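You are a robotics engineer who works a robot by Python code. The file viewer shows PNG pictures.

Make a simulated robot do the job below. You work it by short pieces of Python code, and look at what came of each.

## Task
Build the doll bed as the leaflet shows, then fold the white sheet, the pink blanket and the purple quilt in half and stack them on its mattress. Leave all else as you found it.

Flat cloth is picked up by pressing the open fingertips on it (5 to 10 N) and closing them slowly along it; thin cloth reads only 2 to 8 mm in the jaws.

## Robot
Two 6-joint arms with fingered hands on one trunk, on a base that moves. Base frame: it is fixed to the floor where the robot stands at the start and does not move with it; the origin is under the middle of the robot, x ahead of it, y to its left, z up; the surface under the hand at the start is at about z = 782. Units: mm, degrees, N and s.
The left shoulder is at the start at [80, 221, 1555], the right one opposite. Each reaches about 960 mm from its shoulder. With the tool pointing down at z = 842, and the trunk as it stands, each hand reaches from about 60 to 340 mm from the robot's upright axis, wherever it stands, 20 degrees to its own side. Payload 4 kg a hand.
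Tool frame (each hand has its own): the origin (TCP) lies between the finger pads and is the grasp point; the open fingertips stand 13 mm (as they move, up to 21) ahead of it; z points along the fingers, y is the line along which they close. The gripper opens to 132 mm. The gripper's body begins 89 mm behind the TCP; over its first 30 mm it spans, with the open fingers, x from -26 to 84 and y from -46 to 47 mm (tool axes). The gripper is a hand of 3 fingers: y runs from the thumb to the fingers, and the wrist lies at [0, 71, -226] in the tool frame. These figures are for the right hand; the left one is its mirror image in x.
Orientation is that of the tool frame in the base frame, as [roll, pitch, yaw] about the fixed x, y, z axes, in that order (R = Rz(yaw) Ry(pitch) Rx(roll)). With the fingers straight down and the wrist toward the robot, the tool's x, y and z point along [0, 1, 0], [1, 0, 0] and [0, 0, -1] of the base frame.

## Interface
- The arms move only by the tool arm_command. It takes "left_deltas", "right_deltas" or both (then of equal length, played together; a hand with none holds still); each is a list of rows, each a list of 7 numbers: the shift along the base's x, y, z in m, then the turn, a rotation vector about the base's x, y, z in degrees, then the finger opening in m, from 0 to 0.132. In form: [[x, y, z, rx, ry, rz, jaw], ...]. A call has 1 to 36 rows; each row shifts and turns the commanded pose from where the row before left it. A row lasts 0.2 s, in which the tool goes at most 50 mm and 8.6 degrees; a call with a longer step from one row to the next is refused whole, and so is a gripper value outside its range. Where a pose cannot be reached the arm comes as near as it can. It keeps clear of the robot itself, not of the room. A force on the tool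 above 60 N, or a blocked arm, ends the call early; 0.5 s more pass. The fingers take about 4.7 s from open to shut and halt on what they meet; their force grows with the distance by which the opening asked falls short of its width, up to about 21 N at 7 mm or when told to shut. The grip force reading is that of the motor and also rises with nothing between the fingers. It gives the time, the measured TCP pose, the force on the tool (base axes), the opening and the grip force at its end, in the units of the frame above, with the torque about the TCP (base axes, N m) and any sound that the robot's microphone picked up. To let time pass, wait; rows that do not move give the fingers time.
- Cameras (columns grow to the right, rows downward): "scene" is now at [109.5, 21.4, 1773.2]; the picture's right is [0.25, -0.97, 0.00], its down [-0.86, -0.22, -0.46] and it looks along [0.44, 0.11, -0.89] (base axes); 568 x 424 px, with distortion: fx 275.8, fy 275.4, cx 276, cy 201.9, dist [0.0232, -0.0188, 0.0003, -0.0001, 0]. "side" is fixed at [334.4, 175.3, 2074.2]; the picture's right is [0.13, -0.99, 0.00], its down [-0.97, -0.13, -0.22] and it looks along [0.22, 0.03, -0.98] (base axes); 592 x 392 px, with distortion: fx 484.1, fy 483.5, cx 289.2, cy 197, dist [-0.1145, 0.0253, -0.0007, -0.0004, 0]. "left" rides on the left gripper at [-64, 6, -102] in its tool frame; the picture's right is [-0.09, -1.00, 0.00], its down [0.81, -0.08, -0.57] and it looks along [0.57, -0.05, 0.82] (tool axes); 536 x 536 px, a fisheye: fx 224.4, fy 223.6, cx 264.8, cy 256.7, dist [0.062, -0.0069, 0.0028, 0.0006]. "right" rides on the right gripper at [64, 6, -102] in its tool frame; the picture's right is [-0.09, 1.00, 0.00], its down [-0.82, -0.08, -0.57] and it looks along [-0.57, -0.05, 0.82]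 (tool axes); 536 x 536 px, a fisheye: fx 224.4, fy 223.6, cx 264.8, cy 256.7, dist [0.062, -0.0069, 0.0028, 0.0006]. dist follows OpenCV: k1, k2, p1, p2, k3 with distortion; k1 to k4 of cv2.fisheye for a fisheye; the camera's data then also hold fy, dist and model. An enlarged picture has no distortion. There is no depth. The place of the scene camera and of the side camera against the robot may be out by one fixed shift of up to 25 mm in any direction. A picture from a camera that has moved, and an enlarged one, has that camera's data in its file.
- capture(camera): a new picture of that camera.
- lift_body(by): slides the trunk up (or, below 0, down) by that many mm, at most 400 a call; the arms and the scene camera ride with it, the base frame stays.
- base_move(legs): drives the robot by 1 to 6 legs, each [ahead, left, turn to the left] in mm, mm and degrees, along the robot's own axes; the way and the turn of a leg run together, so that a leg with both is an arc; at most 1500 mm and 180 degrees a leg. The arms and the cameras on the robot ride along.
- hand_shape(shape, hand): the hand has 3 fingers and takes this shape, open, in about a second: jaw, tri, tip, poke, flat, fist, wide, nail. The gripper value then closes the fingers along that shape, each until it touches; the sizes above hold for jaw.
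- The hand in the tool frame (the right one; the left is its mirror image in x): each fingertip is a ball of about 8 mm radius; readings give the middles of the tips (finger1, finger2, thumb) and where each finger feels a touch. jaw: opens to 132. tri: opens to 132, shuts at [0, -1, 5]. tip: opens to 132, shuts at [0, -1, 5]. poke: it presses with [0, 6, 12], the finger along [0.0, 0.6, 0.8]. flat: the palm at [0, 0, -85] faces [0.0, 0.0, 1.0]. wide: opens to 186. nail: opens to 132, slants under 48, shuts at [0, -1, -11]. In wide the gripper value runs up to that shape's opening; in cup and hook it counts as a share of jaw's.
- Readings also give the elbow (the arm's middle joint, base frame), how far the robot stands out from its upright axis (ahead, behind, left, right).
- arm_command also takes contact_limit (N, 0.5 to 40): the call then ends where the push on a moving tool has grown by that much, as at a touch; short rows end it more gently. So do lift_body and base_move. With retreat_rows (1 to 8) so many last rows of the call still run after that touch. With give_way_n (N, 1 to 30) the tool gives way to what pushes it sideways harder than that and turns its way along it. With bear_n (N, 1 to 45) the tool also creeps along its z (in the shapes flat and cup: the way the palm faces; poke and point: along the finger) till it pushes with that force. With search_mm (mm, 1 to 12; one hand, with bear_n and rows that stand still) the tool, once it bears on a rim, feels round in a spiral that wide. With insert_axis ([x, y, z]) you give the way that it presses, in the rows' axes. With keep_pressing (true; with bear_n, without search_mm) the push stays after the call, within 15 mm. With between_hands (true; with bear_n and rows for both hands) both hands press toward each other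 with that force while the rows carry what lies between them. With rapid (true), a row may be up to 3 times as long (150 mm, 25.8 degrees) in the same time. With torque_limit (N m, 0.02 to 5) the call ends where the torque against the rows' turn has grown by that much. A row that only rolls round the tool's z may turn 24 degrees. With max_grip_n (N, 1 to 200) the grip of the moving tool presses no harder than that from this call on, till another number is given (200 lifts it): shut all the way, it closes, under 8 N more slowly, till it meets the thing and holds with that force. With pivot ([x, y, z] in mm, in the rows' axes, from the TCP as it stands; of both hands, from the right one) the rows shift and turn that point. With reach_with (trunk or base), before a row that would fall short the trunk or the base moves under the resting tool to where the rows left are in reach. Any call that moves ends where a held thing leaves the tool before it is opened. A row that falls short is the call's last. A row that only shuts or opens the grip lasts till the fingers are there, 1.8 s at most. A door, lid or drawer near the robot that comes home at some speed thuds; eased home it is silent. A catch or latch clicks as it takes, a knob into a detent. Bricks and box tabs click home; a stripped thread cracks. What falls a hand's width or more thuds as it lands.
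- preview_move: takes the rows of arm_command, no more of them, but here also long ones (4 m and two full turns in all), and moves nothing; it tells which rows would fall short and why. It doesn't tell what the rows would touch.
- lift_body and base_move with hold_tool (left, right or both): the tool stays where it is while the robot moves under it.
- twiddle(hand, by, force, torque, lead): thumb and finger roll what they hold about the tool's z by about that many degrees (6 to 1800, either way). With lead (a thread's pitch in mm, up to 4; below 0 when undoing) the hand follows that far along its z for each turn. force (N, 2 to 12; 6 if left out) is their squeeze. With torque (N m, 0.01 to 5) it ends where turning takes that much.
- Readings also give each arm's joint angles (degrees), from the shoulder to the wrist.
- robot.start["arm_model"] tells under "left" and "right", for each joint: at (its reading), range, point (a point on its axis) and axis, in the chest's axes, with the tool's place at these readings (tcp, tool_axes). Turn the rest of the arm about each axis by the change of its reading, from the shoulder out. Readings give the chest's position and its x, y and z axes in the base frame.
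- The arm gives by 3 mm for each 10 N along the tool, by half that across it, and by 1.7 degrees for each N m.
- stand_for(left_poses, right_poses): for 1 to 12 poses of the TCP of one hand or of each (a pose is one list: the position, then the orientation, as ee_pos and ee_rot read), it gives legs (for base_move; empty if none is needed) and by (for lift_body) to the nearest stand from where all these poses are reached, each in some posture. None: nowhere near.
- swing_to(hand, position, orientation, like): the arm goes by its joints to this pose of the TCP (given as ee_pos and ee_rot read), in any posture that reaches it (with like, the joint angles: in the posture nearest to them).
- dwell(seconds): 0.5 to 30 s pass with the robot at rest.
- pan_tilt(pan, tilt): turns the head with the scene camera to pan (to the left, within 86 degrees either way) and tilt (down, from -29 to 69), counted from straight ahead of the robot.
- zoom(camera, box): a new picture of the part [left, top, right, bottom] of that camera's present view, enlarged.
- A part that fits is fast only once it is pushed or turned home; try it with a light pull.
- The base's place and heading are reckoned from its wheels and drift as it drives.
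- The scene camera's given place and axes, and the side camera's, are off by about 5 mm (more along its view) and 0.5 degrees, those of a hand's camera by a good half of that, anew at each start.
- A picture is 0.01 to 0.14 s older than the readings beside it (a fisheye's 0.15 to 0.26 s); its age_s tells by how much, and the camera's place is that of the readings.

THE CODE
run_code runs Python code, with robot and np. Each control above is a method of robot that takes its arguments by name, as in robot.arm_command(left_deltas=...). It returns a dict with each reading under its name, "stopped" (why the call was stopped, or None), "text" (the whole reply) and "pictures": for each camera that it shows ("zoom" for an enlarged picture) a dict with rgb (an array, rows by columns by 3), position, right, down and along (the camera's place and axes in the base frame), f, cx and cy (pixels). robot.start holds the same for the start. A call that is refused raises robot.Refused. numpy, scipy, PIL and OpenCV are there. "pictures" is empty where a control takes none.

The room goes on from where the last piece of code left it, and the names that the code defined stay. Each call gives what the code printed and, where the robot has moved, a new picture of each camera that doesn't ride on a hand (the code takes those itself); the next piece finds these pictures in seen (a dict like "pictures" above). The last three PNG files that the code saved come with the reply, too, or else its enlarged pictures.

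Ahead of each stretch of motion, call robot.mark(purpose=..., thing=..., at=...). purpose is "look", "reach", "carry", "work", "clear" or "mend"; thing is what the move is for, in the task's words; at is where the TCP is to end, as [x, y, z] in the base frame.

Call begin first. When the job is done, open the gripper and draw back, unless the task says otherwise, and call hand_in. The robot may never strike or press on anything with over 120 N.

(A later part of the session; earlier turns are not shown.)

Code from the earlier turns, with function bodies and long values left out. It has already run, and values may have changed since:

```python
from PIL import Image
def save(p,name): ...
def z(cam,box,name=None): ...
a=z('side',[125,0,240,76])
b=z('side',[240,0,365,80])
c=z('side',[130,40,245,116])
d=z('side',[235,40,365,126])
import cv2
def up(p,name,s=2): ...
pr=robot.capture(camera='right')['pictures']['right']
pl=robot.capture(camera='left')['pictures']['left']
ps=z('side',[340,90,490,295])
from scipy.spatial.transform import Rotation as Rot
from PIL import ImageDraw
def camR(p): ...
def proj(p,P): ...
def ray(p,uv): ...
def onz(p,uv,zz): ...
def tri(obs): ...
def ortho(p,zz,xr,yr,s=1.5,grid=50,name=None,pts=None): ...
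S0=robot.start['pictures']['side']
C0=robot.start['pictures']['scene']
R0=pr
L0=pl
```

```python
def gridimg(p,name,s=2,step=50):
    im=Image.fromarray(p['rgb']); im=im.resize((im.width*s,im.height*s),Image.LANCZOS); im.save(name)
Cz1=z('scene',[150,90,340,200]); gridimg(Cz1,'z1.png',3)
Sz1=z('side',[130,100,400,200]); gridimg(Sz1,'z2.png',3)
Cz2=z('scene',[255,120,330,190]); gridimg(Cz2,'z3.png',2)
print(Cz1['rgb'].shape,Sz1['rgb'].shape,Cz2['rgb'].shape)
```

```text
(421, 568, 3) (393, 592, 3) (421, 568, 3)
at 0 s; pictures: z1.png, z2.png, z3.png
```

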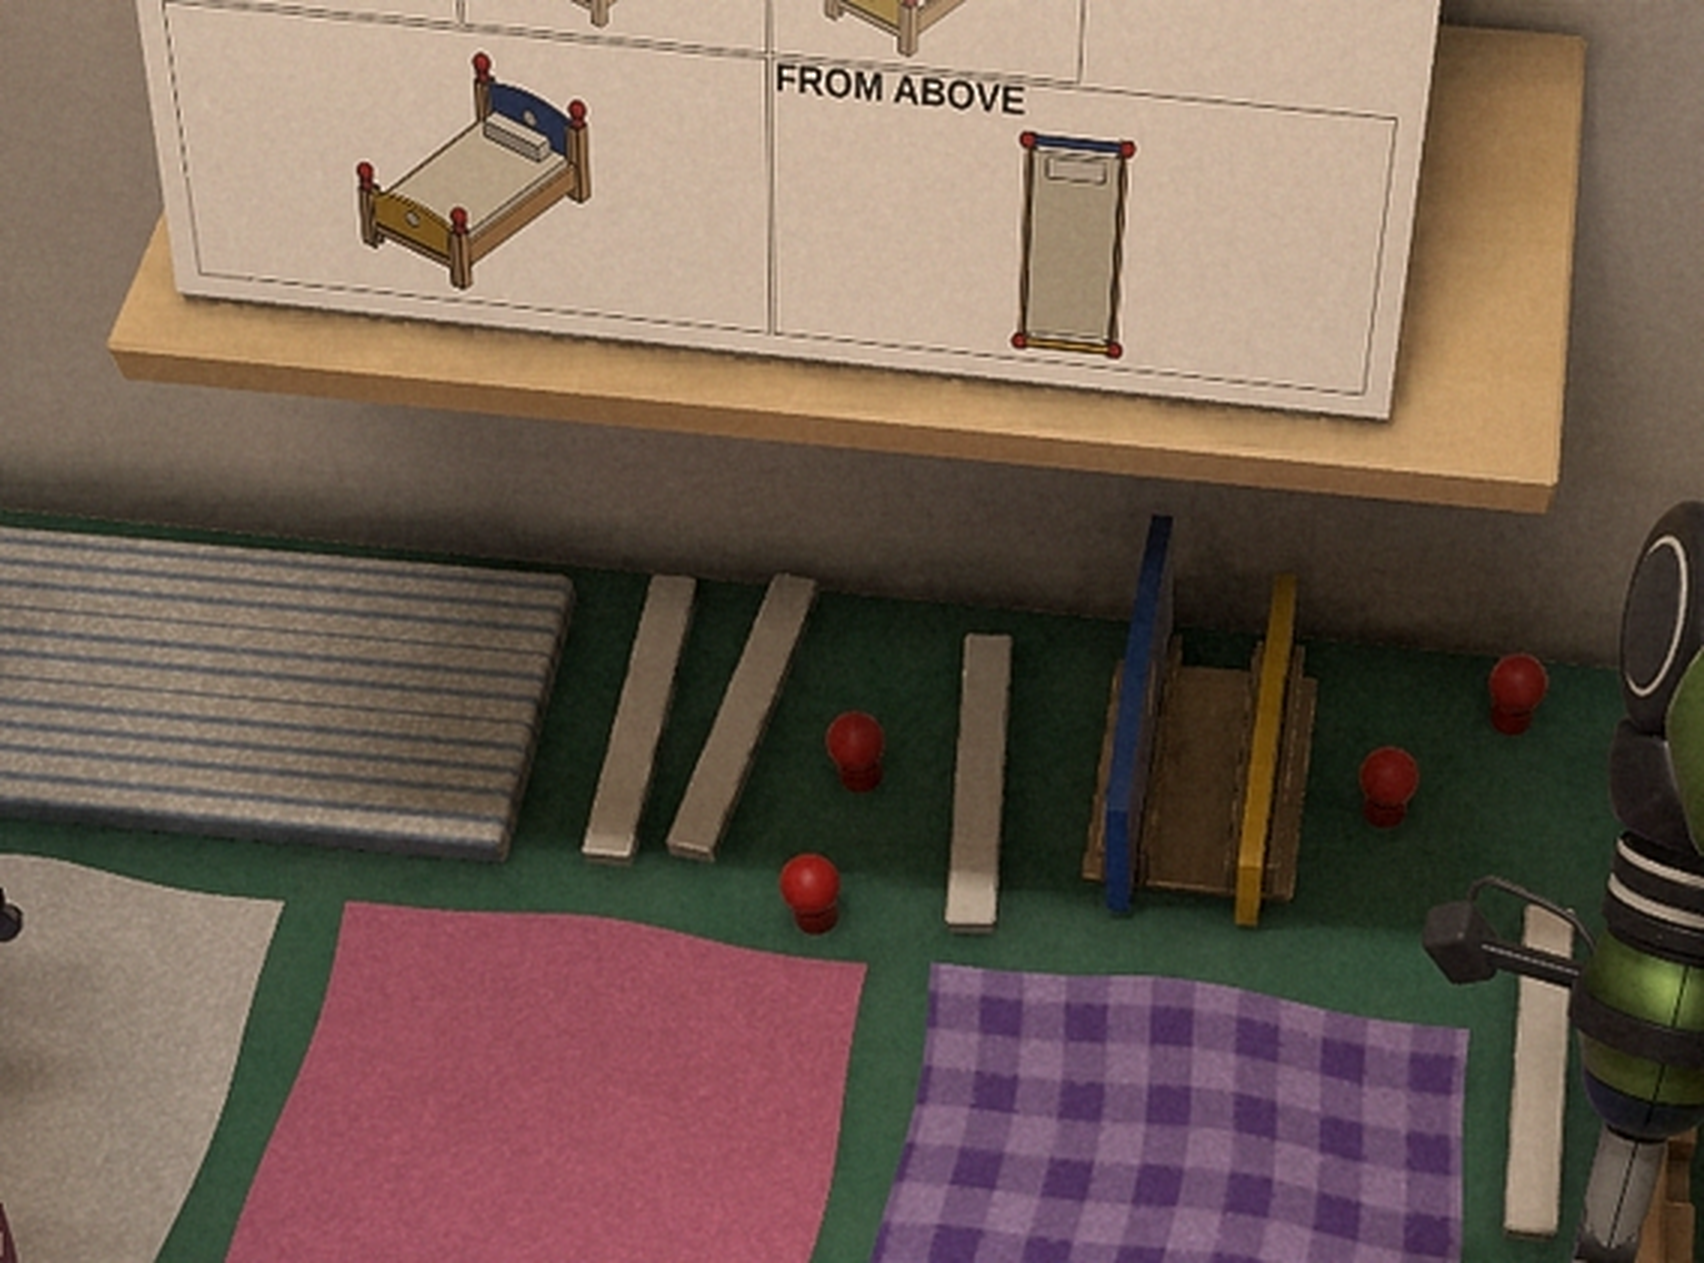

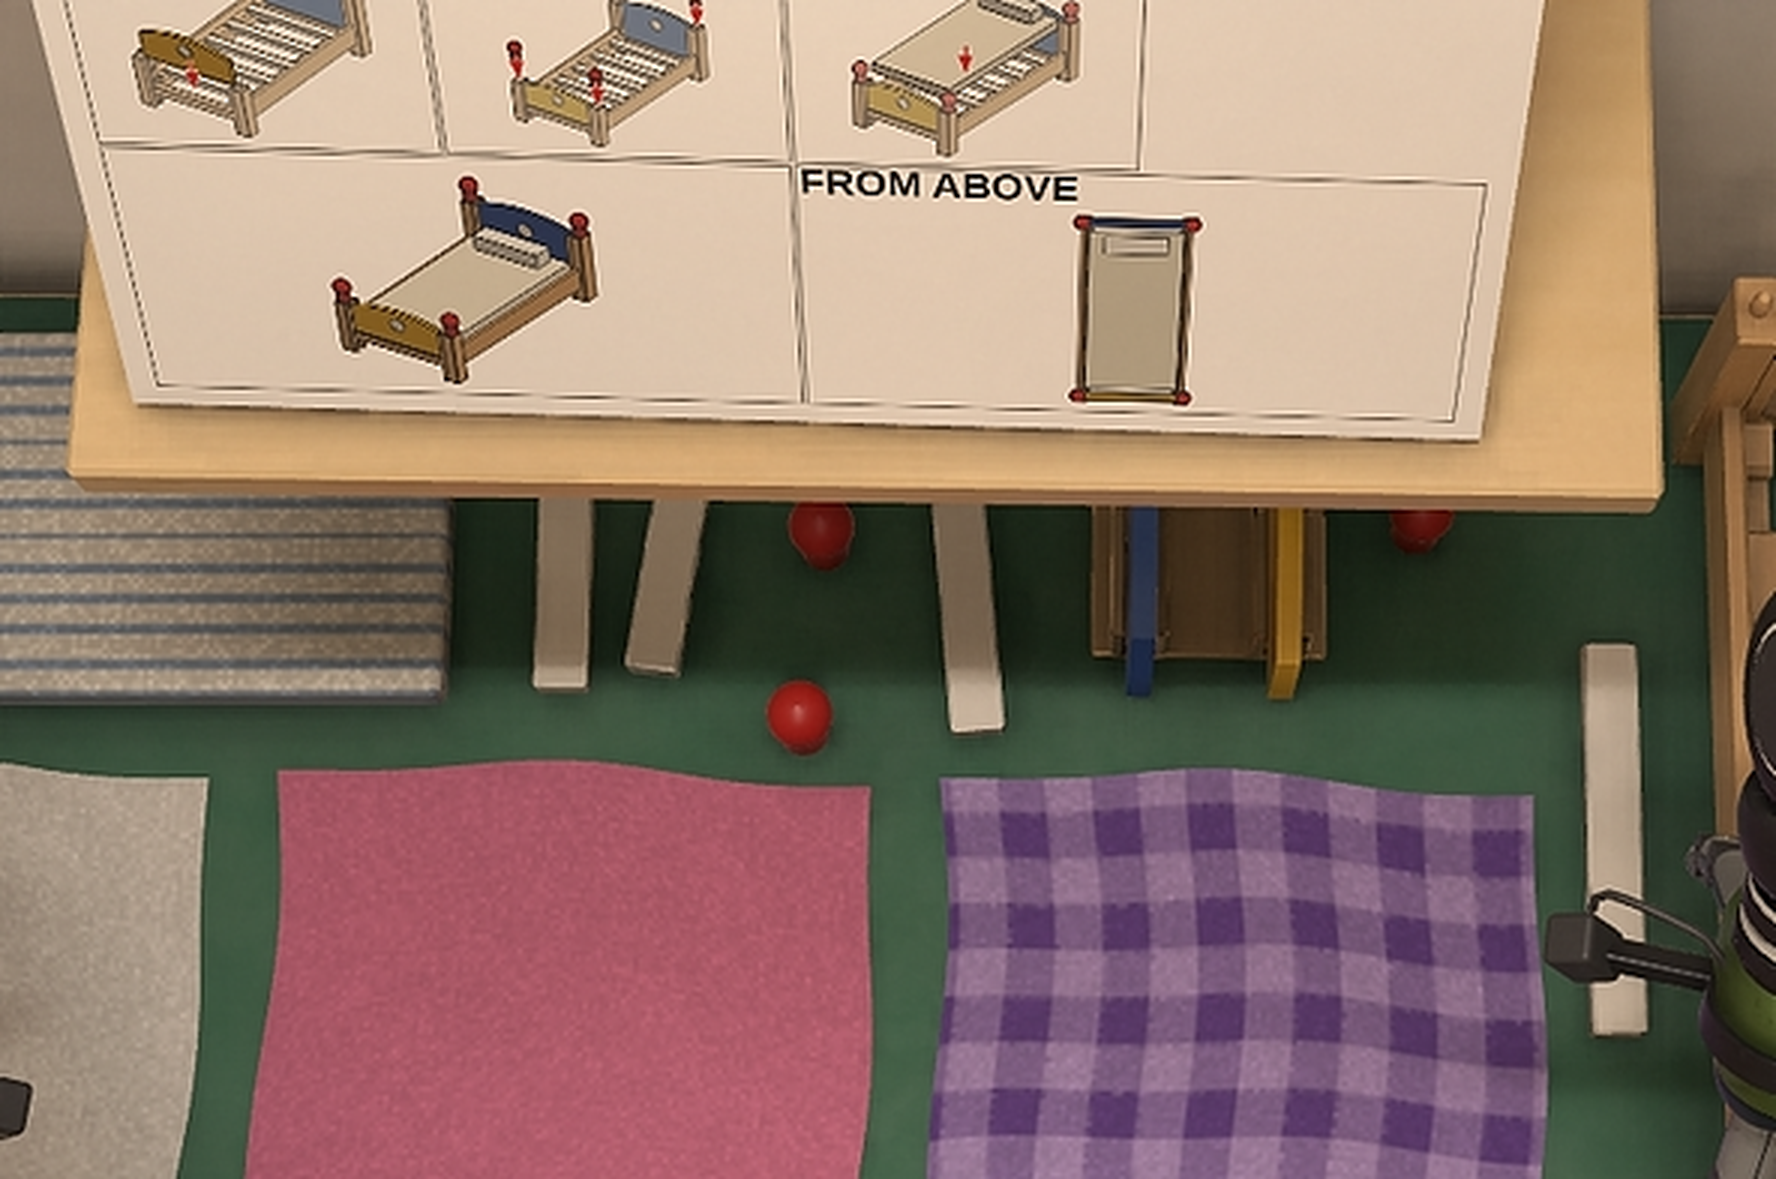

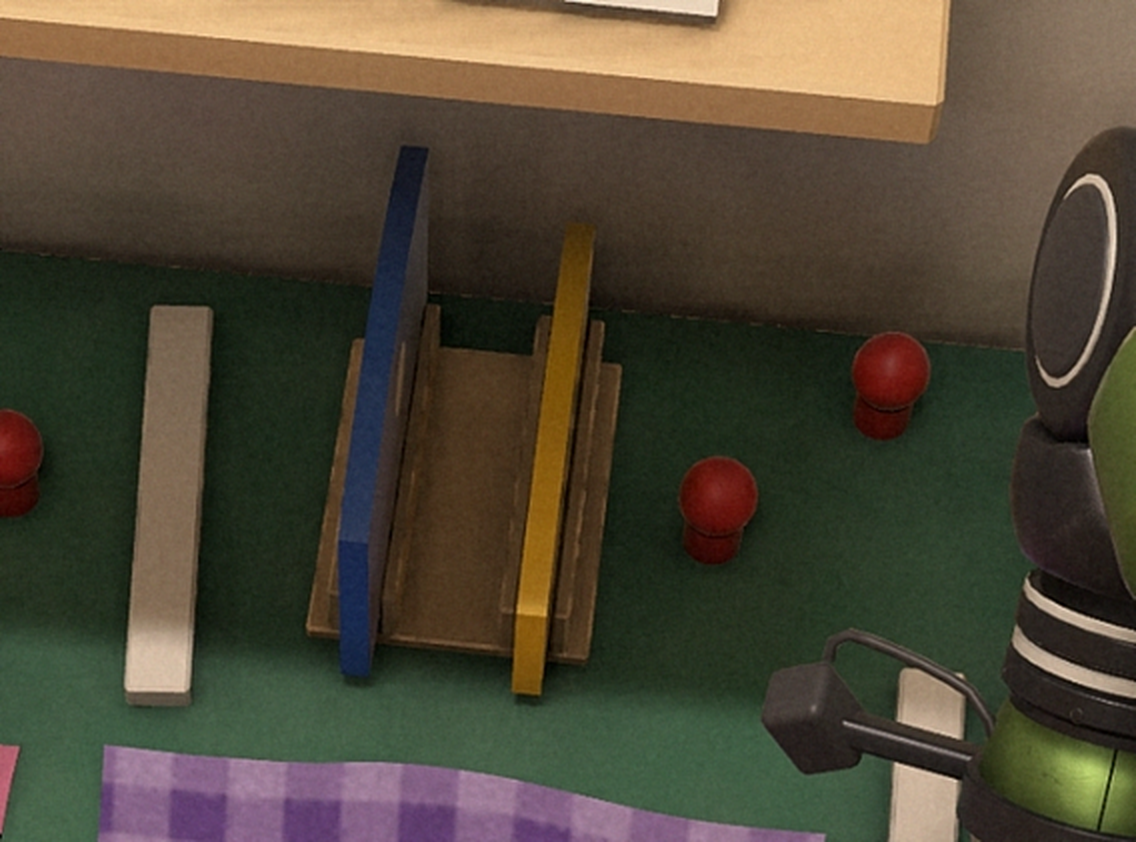

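```python
from scipy.optimize import least_squares
def sc(uv,s): return ((uv[0]+0.5)/s-0.5,(uv[1]+0.5)/s-0.5)
Sb=ps
OBS={ # name: list of (cam key, picture, uv)
'shelfTL':[('C',Cz1,sc((109,347),3)),('S',Sz1,sc((68,473),3))],
'shelfTR':[('C',Cz1,sc((1557,484),3)),('S',Sz1,sc((1662,497),3))],
'shelfBR':[('C',Cz1,sc((1547,513),3)),('S',Sz1,sc((1654,513),3))],
'T_pinkFL':[('C',Cz1,sc((345,903),3)),('S',Sz1,sc((279,771),3)),('L',L0,sc((207,238),2))],
'T_pinkFR':[('C',Cz1,sc((867,965),3)),('S',Sz1,sc((871,787),3))],
'T_purFL':[('C',Cz1,sc((932,963),3)),('S',Sz1,sc((941,779),3))],
'T_purFR':[('C',Cz1,sc((1468,1029),3)),('S',Sz1,sc((1533,796),3)),('R',R0,sc((757,235),2))],
'T_purNR':[('S',Sb,sc((582,1089),3)),('R',R0,sc((284,326),2)),('C',C0,proj(C0,[427,-14,782]))],
'T_whFR':[('C',Cz1,sc((284,902),3)),('S',Sz1,sc((208,778),3)),('L',L0,sc((222,285),2))],
'T_pinkNL':[('C',C0,proj(C0,[366.5,511,782])),('S',S0,proj(S0,[366,523,782])),('L',L0,sc((701,211),2))],
'T_whNL':[('S',S0,proj(S0,[332,803,782])),('L',L0,sc((645,604),2))],
'blueTop':[('C',Cz1,sc((1118,810),3)),('S',Sz1,sc((1141,638),3))],
'blueBot':[('C',Cz1,sc((1119,910),3)),('S',Sz1,sc((1138,695),3))],
'yelTop':[('C',Cz1,sc((1250,865),3)),('S',Sz1,sc((1287,661),3))],
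'yelBot':[('C',Cz1,sc((1247,924),3)),('S',Sz1,sc((1281,698),3))],
'k1':[('C',Cz1,sc((810,883),3)),('S',Sz1,sc((799,714),3))],
'k2':[('C',Cz1,sc((855,740),3)),('S',Sz1,sc((821,525),3))],
'pegNL':[('S',Sb,sc((799,928),3)),('R',R0,sc((361,537),2))],
'pegNR':[('S',Sb,sc((1240,935),3)),('R',R0,sc((491,750),2))],
'pegFR':[('S',Sb,sc((1207,102),3)),('R',R0,sc((1003,672),2))],
'slatA_nl':[('S',Sb,sc((637,731),3)),('R',R0,sc((583,299),2)),('C',Cz1,sc((1506,1228),3))],
'slatA_fr':[('S',Sb,sc((676,394),3)),('R',R0,sc((864,307),2))],
'slatB_nl':[('S',Sb,sc((634,1095),3)),('R',R0,sc((290,371),2))],
'postNL':[('S',Sb,sc((776,970),3)),('R',R0,sc((338,511),2))],
}
def adj(p,c):
    q=dict(p); q['position']=np.array(p['position'])+c[:3]; Rr=Rot.from_rotvec(np.radians(c[3:6]))
    for k in ('right','down','along'): q[k]=Rr.apply(p[k])
    return q
keys=['C','S','L','R']; names=list(OBS)
X0=np.array([tri([(p,uv) for _,p,uv in OBS[n]])[0] for n in names])
def res(v):
    cs={k:v[6*i:6*i+6] for i,k in enumerate(keys)}; X=v[24:].reshape(-1,3); r=[]
    for n,x in zip(names,X):
        for k,p,uv in OBS[n]:
            r+=list((proj(adj(p,cs[k]),x)-uv)/0.6)
        if n.startswith('T_'): r.append((x[2]-783.5)/1.0)
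    r+=list(cs['C'][:3]/15)+list(cs['S'][:3]/15)+list((cs['C'][:3]-cs['S'][:3])/15)+list(cs['C'][3:]/.5)+list(cs['S'][3:]/.5)
    for k in 'LR': r+=list(cs[k][:3]/2)+list(cs[k][3:]/.25)
    return np.array(r)
sol=least_squares(res,np.r_[np.zeros(24),X0.ravel()],loss='soft_l1')
CS={k:sol.x[6*i:6*i+6] for i,k in enumerate(keys)}
for k in keys: print(k,CS[k].round(2))
for n,x in zip(names,sol.x[24:].reshape(-1,3)): print(n,x.round(1),[ (proj(adj(p,CS[k]),x)-uv).round(1).tolist() for k,p,uv in OBS[n]])
```

```text
C [ -7.05 -13.79   4.28   0.34  -0.05  -0.15]
S [-6.400e-01 -1.728e+01  4.000e-01 -4.000e-02  9.000e-02  1.000e-02]
L [ 0.11  0.25 -1.1   0.03  0.01  0.18]
R [ 0.01  0.13  0.08 -0.17 -0.01 -0.13]
shelfTL [ 637.5  510.7 1138.4] [[-0.1, 0.0], [0.0, -0.0]]
shelfTR [ 696.7   11.9 1137.8] [[-0.2, 0.0], [0.1, -0.0]]
shelfBR [ 696.    12.4 1124.3] [[0.6, -0.1], [-0.5, 0.1]]
T_pinkFL [632.8 528.8 783.6] [[0.4, -0.2], [-0.2, 0.1], [0.2, -0.0]]
T_pinkFR [659.4 278.3 783.4] [[0.2, -0.2], [-0.2, 0.2]]
T_purFL [667.1 249.1 783.6] [[0.0, 0.1], [-0.0, -0.1]]
T_purFR [ 6.929e+02 -7.000e-01  7.834e+02] [[0.1, -0.2], [-0.3, 0.2], [0.0, 0.2]]
T_purNR [420.7 -25.5 783.5] [[-0.6, -0.2], [0.0, 0.2], [0.7, 0.4]]
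T_whFR [625.9 557.7 783.5] [[-0.0, 0.0], [0.2, 0.1], [-0.1, 0.1]]
T_pinkNL [362.4 504.9 783.7] [[0.0, 0.2], [-0.2, 0.3], [-0.2, -0.1]]
T_whNL [329.9 784.4 783.4] [[-0.0, -0.2], [0.1, -0.0]]
blueTop [713.4 171.2 870.1] [[-0.7, 0.1], [0.5, -0.1]]
blueBot [713.5 170.7 788.7] [[-0.1, 0.0], [0.1, -0.0]]
yelTop [722.4 111.3 835.2] [[-0.1, 0.0], [0.1, -0.0]]
yelBot [720.1 110.3 789.3] [[0.0, -0.0], [-0.0, 0.0]]
k1 [680.1 309.9 810.3] [[-0.1, 0.0], [0.1, -0.0]]
k2 [763.8 313.4 809.3] [[0.1, -0.0], [-0.0, 0.0]]
pegNL [493.4 -95.5 902.6] [[-0.0, 0.0], [0.0, 0.0]]
pegNR [ 515.7 -285.7  899.4] [[-0.2, 0.4], [0.5, 0.1]]
pegFR [ 886.5 -241.6  930.7] [[0.1, 0.1], [0.1, -0.1]]
slatA_nl [593.4 -34.8 789.6] [[0.1, -0.2], [-0.1, 0.2], [-0.3, 0.1]]
slatA_fr [762.5 -36.2 795.6] [[-0.4, -0.0], [-0.0, 0.3]]
slatB_nl [420.7 -50.8 791.4] [[0.9, 0.0], [-0.1, -0.6]]
postNL [476.9 -93.4 884.7] [[2.0, -0.3], [-0.3, -0.4]]
at 0 s; pictures: none, as the robot has not moved
```

```python
TH=np.radians(6.8)
U=np.array([np.cos(TH),np.sin(TH),0]); V=np.array([-np.sin(TH),np.cos(TH),0]); W=np.array([0,0,1.])
RT=np.array([U,V,W]).T   # table->base
def T2B(p): return np.asarray(p,float)@RT.T
def B2T(p): return np.asarray(p,float)@RT
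def cS(p): return adj(p,CS['S'])
def cC(p): return adj(p,CS['C'])
print('shelf back right',B2T(onz(cC(Cz1),sc((1585,37),3),1137.8)).round(1))
for uv in [(700,113),(1100,119),(1165,120),(1180,300),(1228,960),(1235,1020),(10,1133),(900,1147)]:
    print(uv,B2T(onz(cS(Sb),sc(uv,3),782)).round(1))
for n,x in zip(names,sol.x[24:].reshape(-1,3)): print(n,B2T(x).round(1))
a=z('side',[296,196,592,392]); up(a,'z1.png',2); Sa=a
b=z('scene',[100,220,400,424]); up(b,'z2.png',2); Cb=b
c=z('scene',[340,60,568,400]); up(c,'z3.png',2); Cc=c
```

```text
shelf back right [ 913.7  -70.8 1137.8]
(700, 113) [ 907.2 -145.6  782. ]
(1100, 119) [ 907.  -349.7  782. ]
(1165, 120) [ 907.  -382.8  782. ]
(1180, 300) [ 810.3 -384.   782. ]
(1228, 960) [ 479.8 -384.7  782. ]
(1235, 1020) [ 451.5 -386.   782. ]
(10, 1133) [390.3 192.5 782. ]
(900, 1147) [ 390.1 -224.8  782. ]
shelfTL [ 693.5  431.6 1138.4]
shelfTR [ 693.2  -70.7 1137.8]
shelfBR [ 692.6  -70.1 1124.3]
T_pinkFL [691.  450.2 783.6]
T_pinkFR [687.7 198.2 783.4]
T_purFL [691.9 168.4 783.6]
T_purFR [687.9 -82.8 783.4]
T_purNR [414.7 -75.1 783.5]
T_whFR [687.5 479.7 783.5]
T_pinkNL [419.6 458.4 783.7]
T_whNL [420.5 739.8 783.4]
blueTop [728.7  85.5 870.1]
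blueBot [728.7  85.  788.7]
yelTop [730.5  25.  835.2]
yelBot [728.1  24.2 789.3]
k1 [712.  227.2 810.3]
k2 [795.6 220.8 809.3]
pegNL [ 478.6 -153.2  902.6]
pegNR [ 478.2 -344.7  899.4]
pegFR [ 851.7 -344.9  930.7]
slatA_nl [ 585.1 -104.8  789.6]
slatA_fr [ 752.8 -126.2  795.6]
slatB_nl [ 411.7 -100.2  791.4]
postNL [ 462.5 -149.3  884.7]
at 0 s; pictures: z1.png, z2.png, z3.png
```

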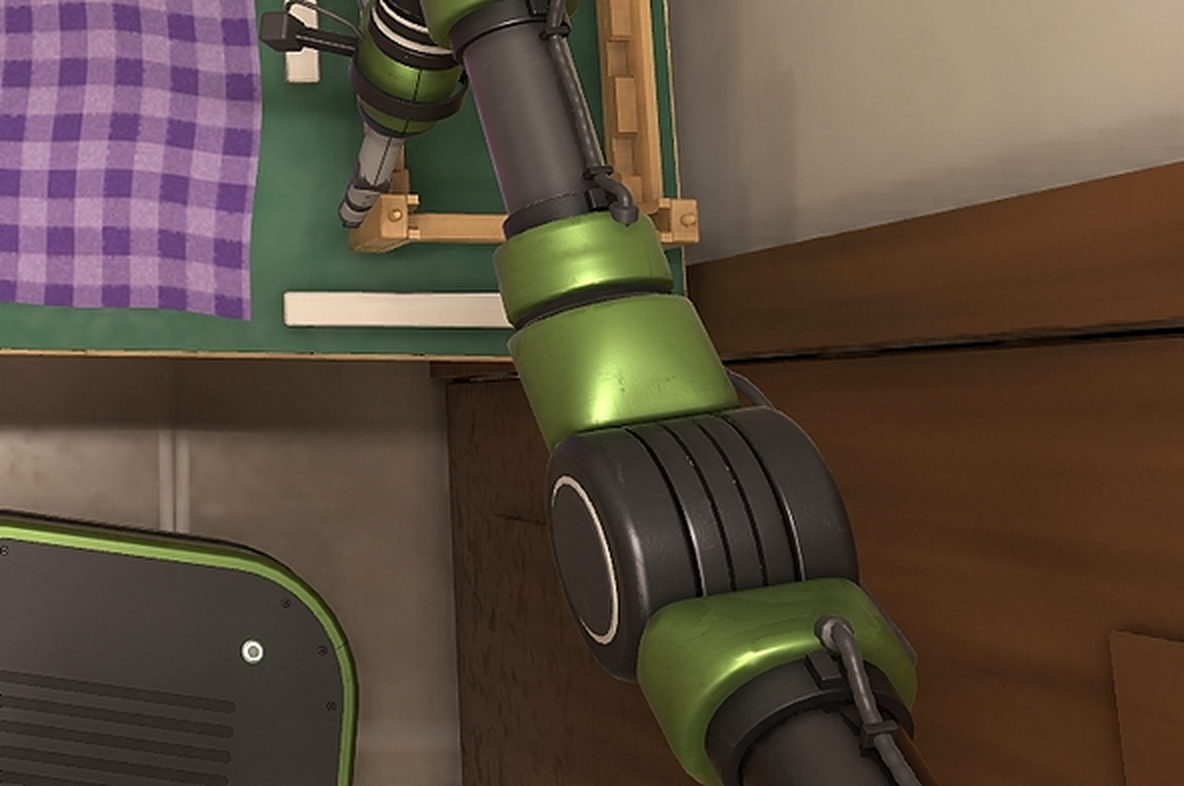

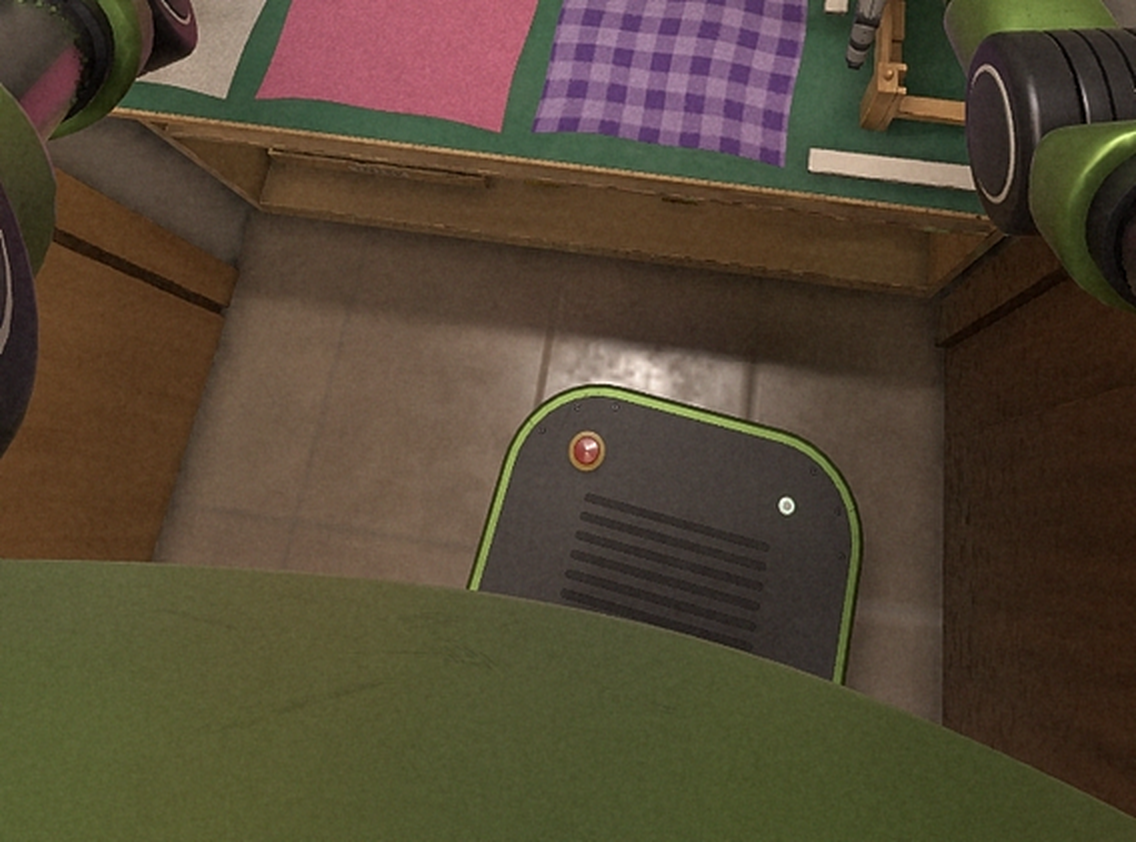

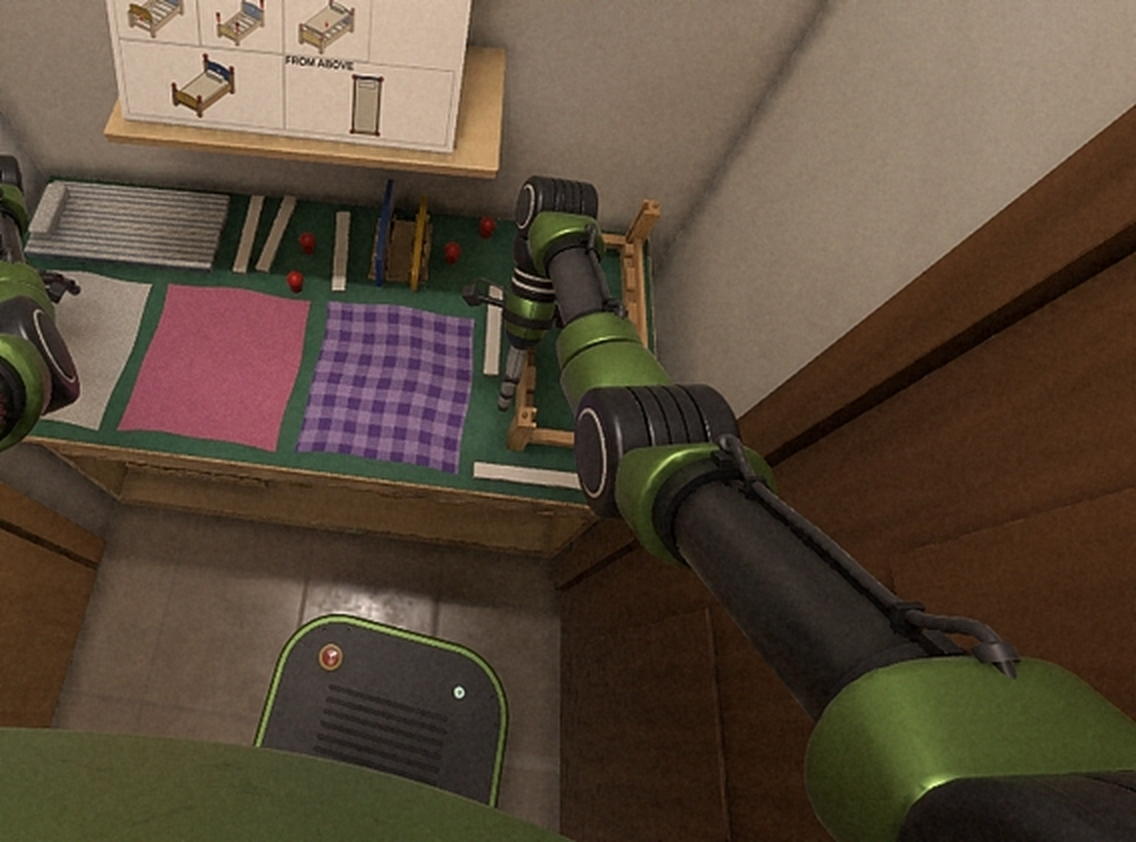

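```python
for n,uv in [('cab L',(260,208)),('cab R',(930,296)),('doorL1',(237,268)),('doorL2',(225,312)),('doorL3',(155,558)),('wallL',(247,210)),('doorR1',(938,345)),('doorR2',(943,720))]:
    print(n,B2T(onz(cC(Cb),sc(uv,2),0)).round(1))
for n,uv in [('doorR',(446,385)),('doorR',(462,780)),('frameR',(432,376))]:
    print(n,B2T(onz(cS(Sa),sc(uv,2),0)).round(1))
# base marks
g=tri([(cC(Cb),sc((786,506),2)),(cS(Sa),sc((253,651),2))]); print('lamp',g)
zb=g[0][2]
for uv in [(600,383),(780,428),(862,540),(847,680),(500,480),(468,590)]:
    print(uv,onz(cC(Cb),sc(uv,2),zb).round(1))
print(ray(cS(Sb),sc((1380,0),3)))
# right wall from back corner line
for uv in [(1380,0),(1260,110)]:
    d=B2T(ray(cS(Sb),sc(uv,3))); o=B2T(cS(Sb)['position']); print(o+d*(913.7-o[0])/d[0])
for uv in [(828,0),(690,225)]:
    d=B2T(ray(cC(Cc),sc(uv,2))); o=B2T(cC(Cc)['position']); print(o+d*(913.7-o[0])/d[0])
# left part
a=z('side',[40,90,220,300]); up(a,'z1.png',3); Sl=a
a=z('scene',[110,120,230,200]); up(a,'z2.png',2); Cl=a
```

```text
cab L [475.5 753.5   0. ]
cab R [ 472.1 -385.7    0. ]
doorL1 [372.7 761.1   0. ]
doorL2 [301.6 758.5   0. ]
doorL3 [-52.4 749.8   0. ]
wallL [469.4 774.6   0. ]
doorR1 [ 396.6 -399.4    0. ]
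doorR2 [-103.3 -410.8    0. ]
doorR [ 386.5 -411.7    0. ]
doorR [ -27.9 -411.3    0. ]
frameR [ 396.2 -396.4    0. ]
lamp (array([ 147.4424049 , -134.17503713,  256.30133417]), [1.3, 1.3])
(600, 383) [232.  140.7 256.3]
(780, 428) [ 236.1 -107.4  256.3]
(862, 540) [ 132.4 -234.5  256.3]
(847, 680) [ -19.9 -240.8  256.3]
(500, 480) [ 85.8 235.4 256.3]
(468, 590) [-42.3 235.4 256.3]
[ 0.44379404 -0.34388936 -0.82751855]
[ 913.7        -437.8210537   908.53836214]
[ 913.7        -432.24112232  780.77486968]
[ 913.7        -441.77631812 1243.22015631]
[ 913.7        -449.4450367   807.93983888]
at 0 s; pictures: z1.png, z2.png
```

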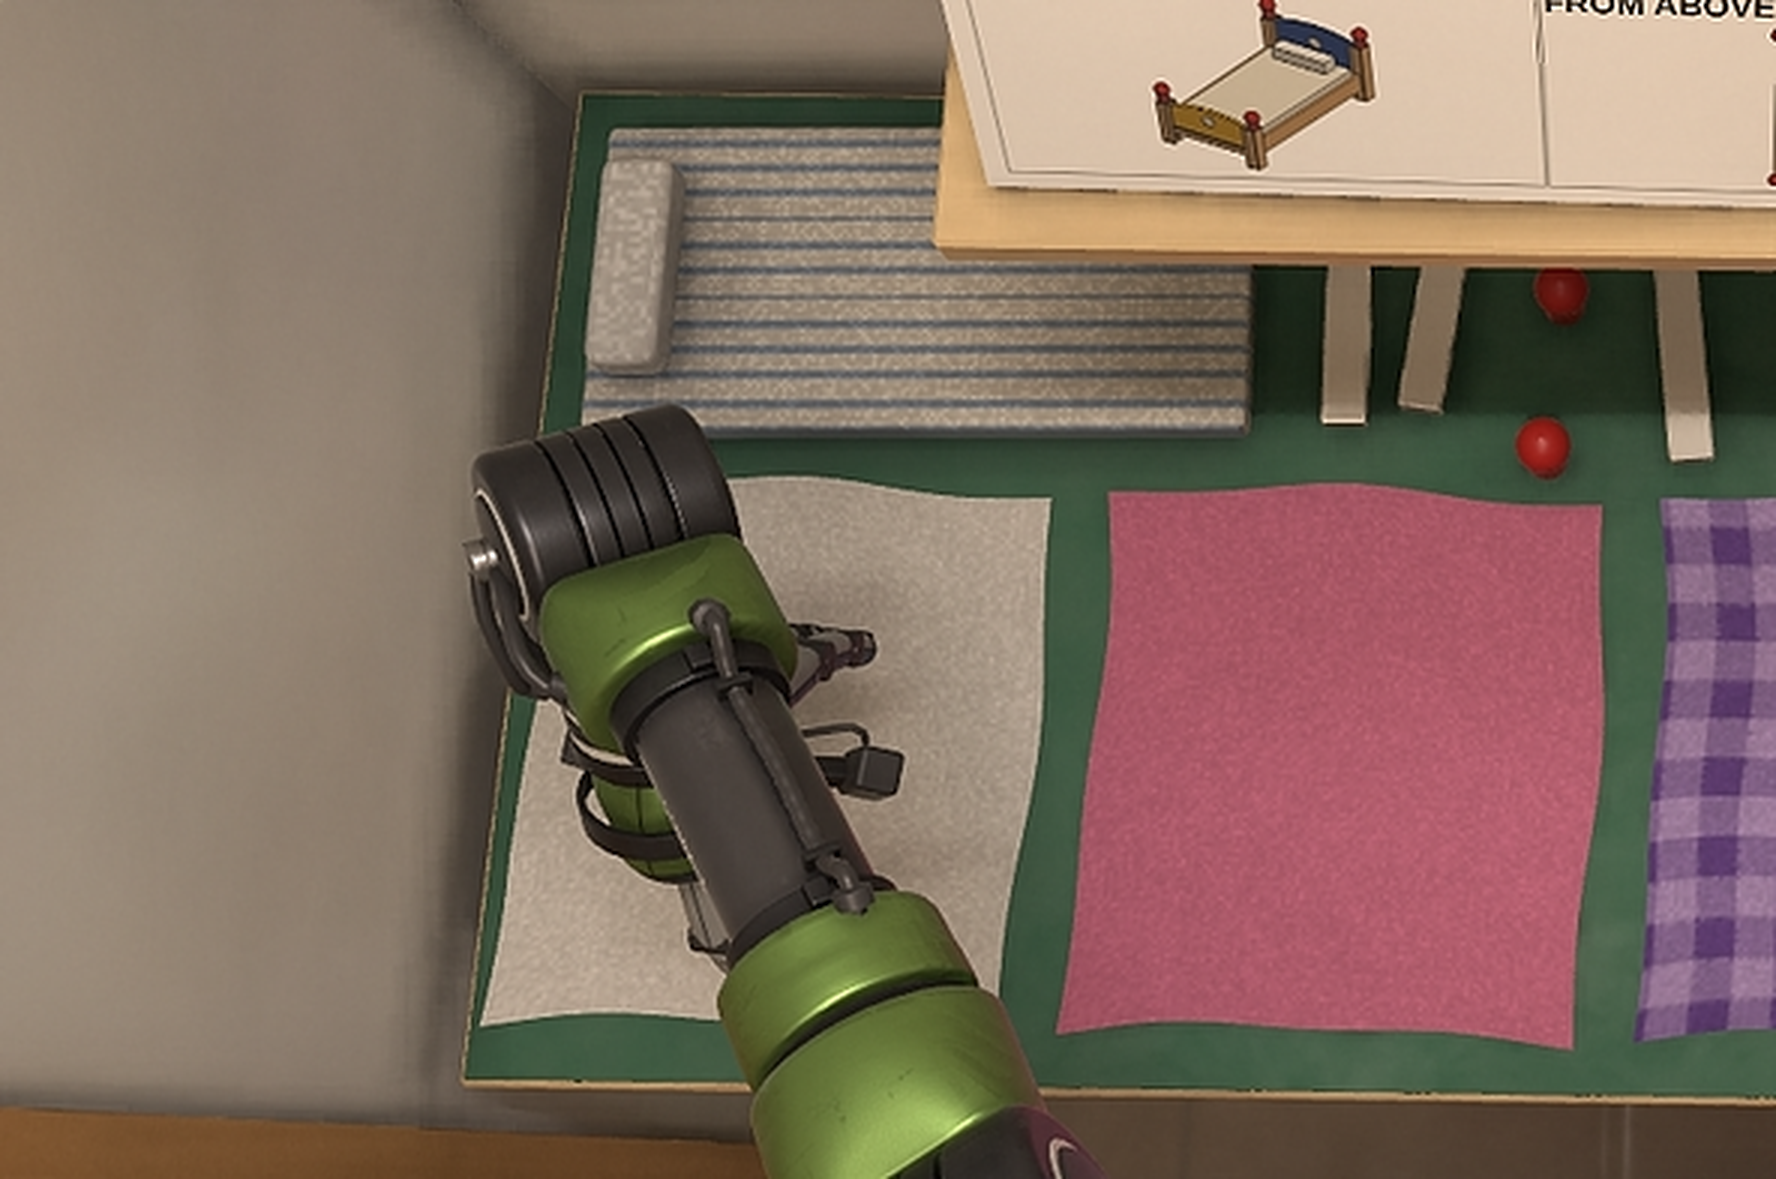

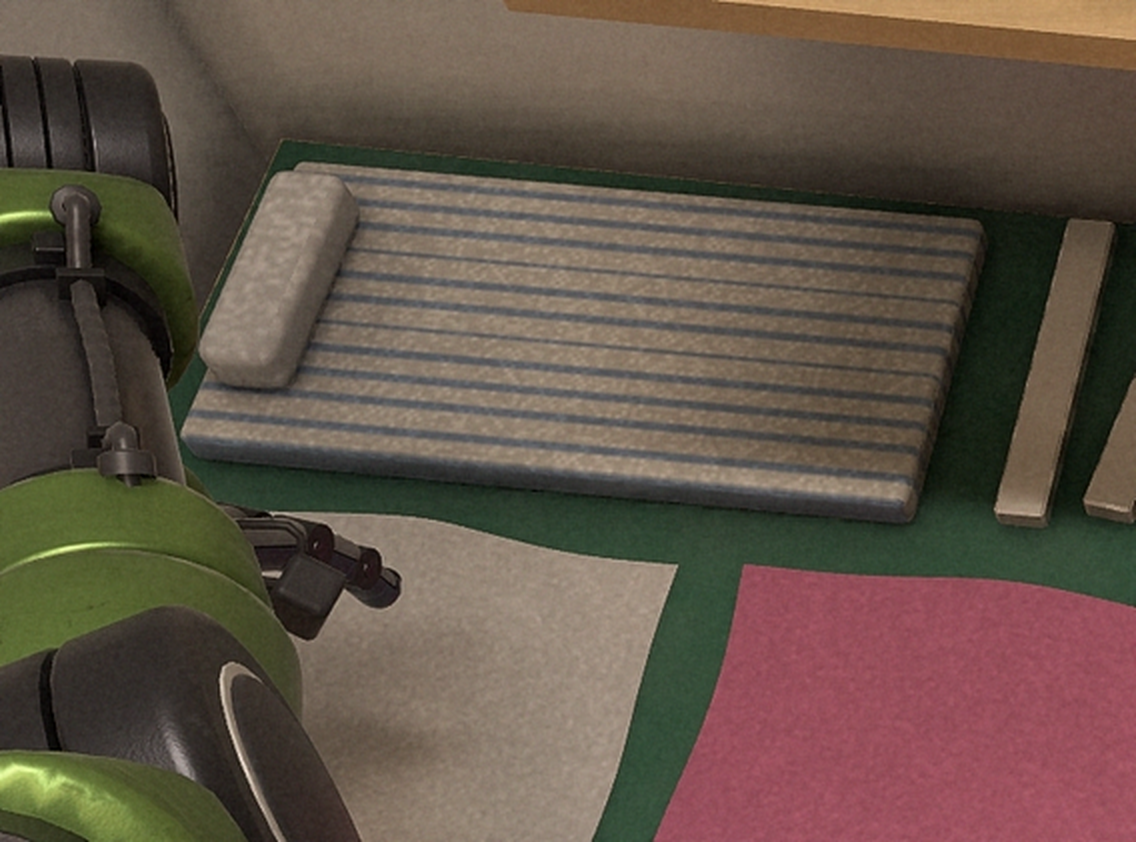

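```python
R1a=z('right',[140,185,300,300]); up(R1a,'z1.png',2)
R1b=z('right',[215,270,395,390]); up(R1b,'z2.png',2)
R1c=z('right',[400,150,536,350]); up(R1c,'z3.png',2)
for p in (R1a,R1b,R1c): print({k:v for k,v in p.items() if k!='rgb'},p['rgb'].shape)
```

```text
{'position': array([ 569.2,    2.3, 1034.7]), 'right': array([ 9.956e-01, -9.310e-02, -9.000e-04]), 'down': array([-0.0756, -0.8146,  0.5751]), 'along': array([-0.0543, -0.5724, -0.8181]), 'f': 677.9, 'cx': 425.7, 'cy': 317.9, 'age_s': 0.219} (536, 536, 3)
{'position': array([ 569.2,    2.3, 1034.7]), 'right': array([ 9.956e-01, -9.310e-02, -9.000e-04]), 'down': array([-0.0756, -0.8146,  0.5751]), 'along': array([-0.0543, -0.5724, -0.8181]), 'f': 552.0, 'cx': 138.0, 'cy': 46.9, 'age_s': 0.219} (536, 536, 3)
{'position': array([ 569.2,    2.3, 1034.7]), 'right': array([ 9.956e-01, -9.310e-02, -9.000e-04]), 'down': array([-0.0756, -0.8146,  0.5751]), 'along': array([-0.0543, -0.5724, -0.8181]), 'f': 125.0, 'cx': 267.8, 'cy': 267.8, 'age_s': 0.219} (536, 536, 3)
at 0 s; pictures: z1.png, z2.png, z3.png
```

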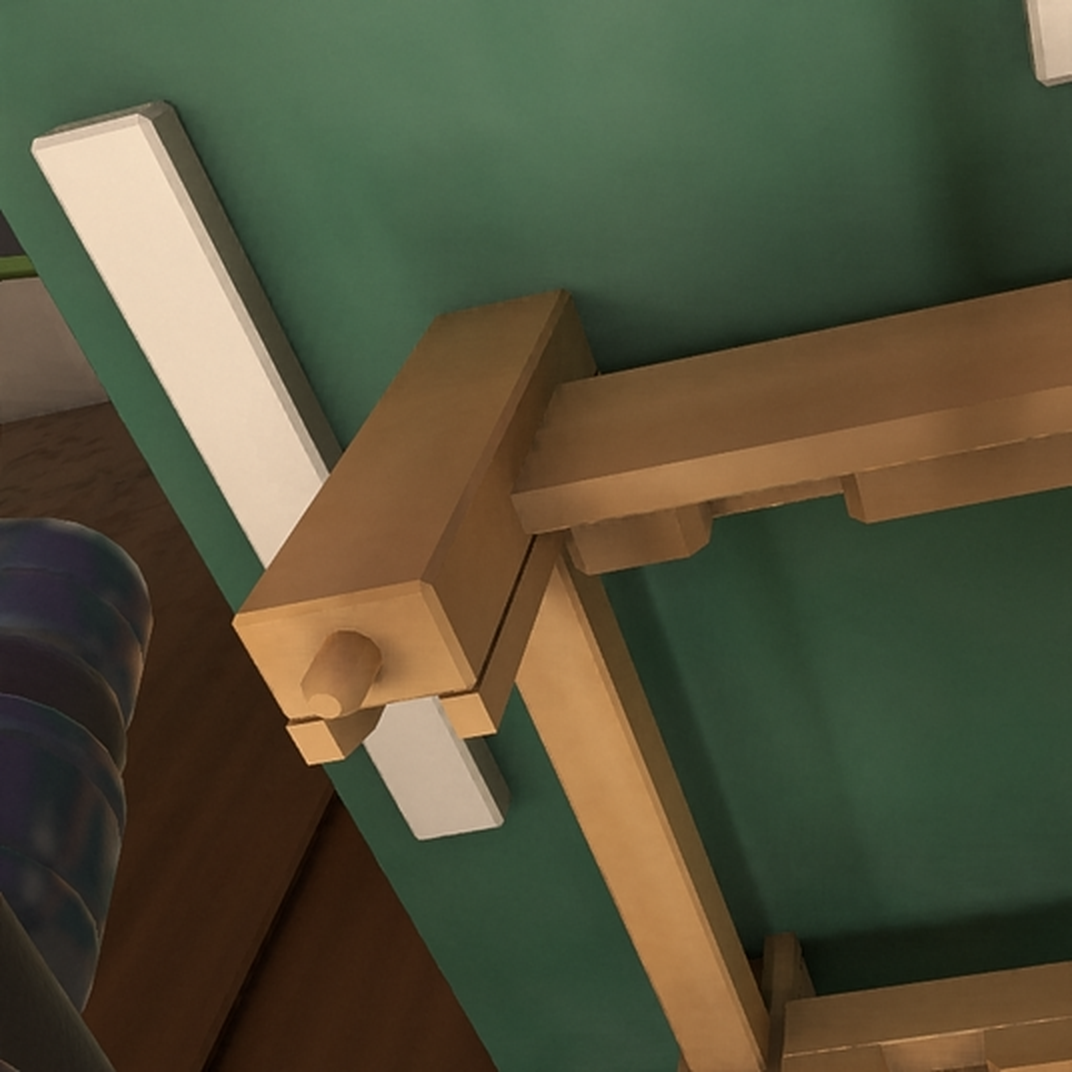

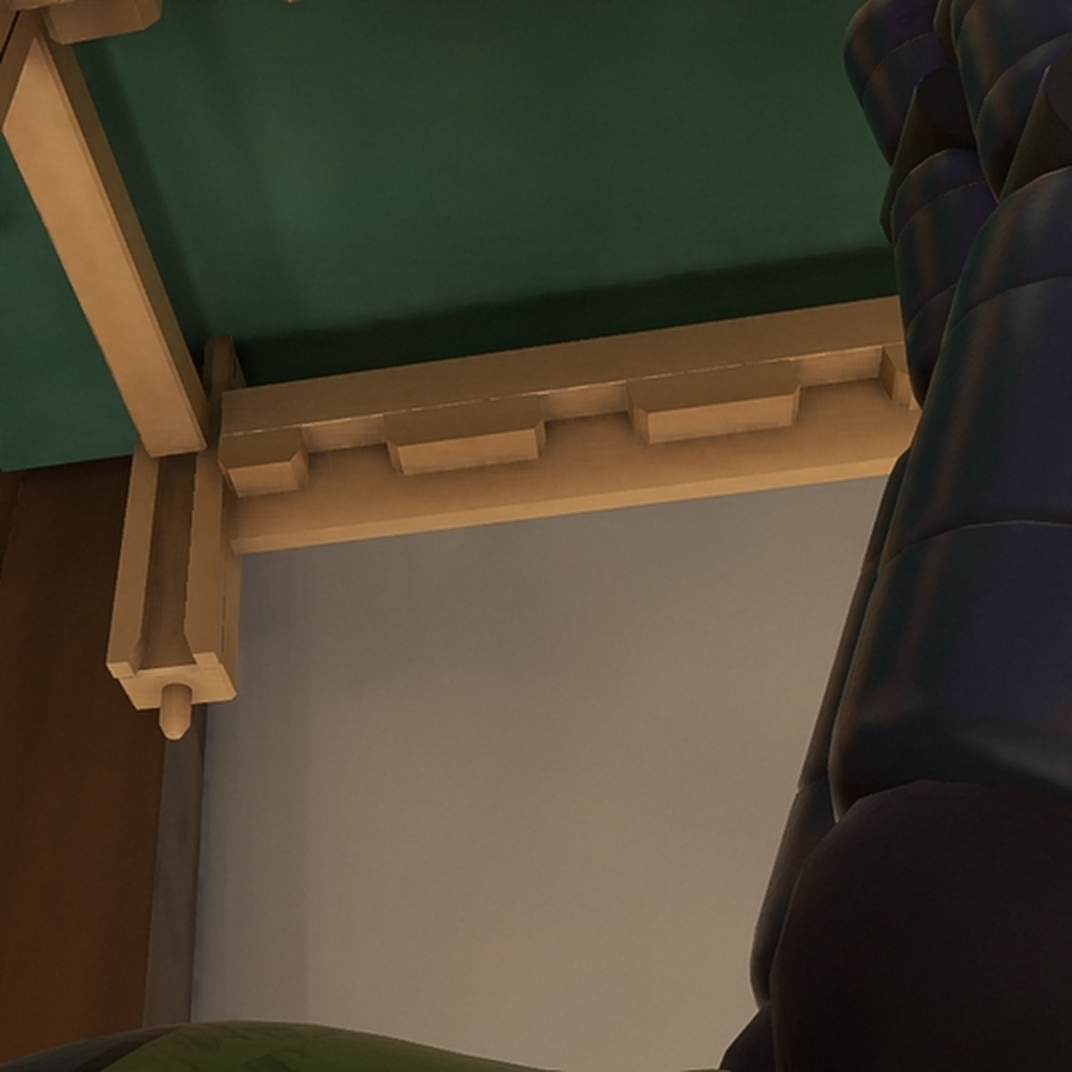

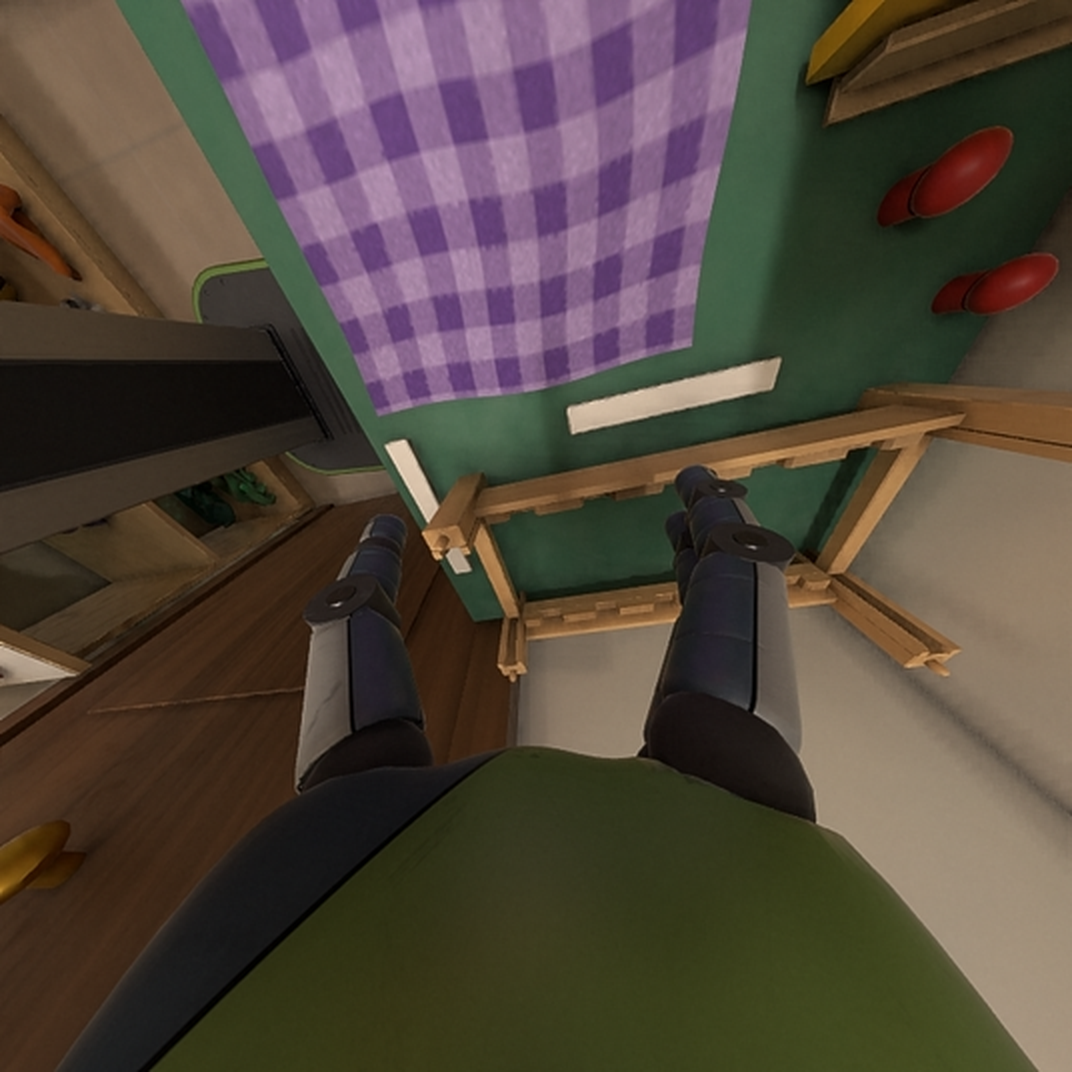

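```python
S1a=z('side',[382,96,480,161]); up(S1a,'z1.png',3)
S1b=z('side',[382,148,480,213]); up(S1b,'z2.png',3)
S1c=z('side',[384,205,482,270]); up(S1c,'z3.png',3)
```

```text
at 0 s; pictures: z1.png, z2.png, z3.png
```

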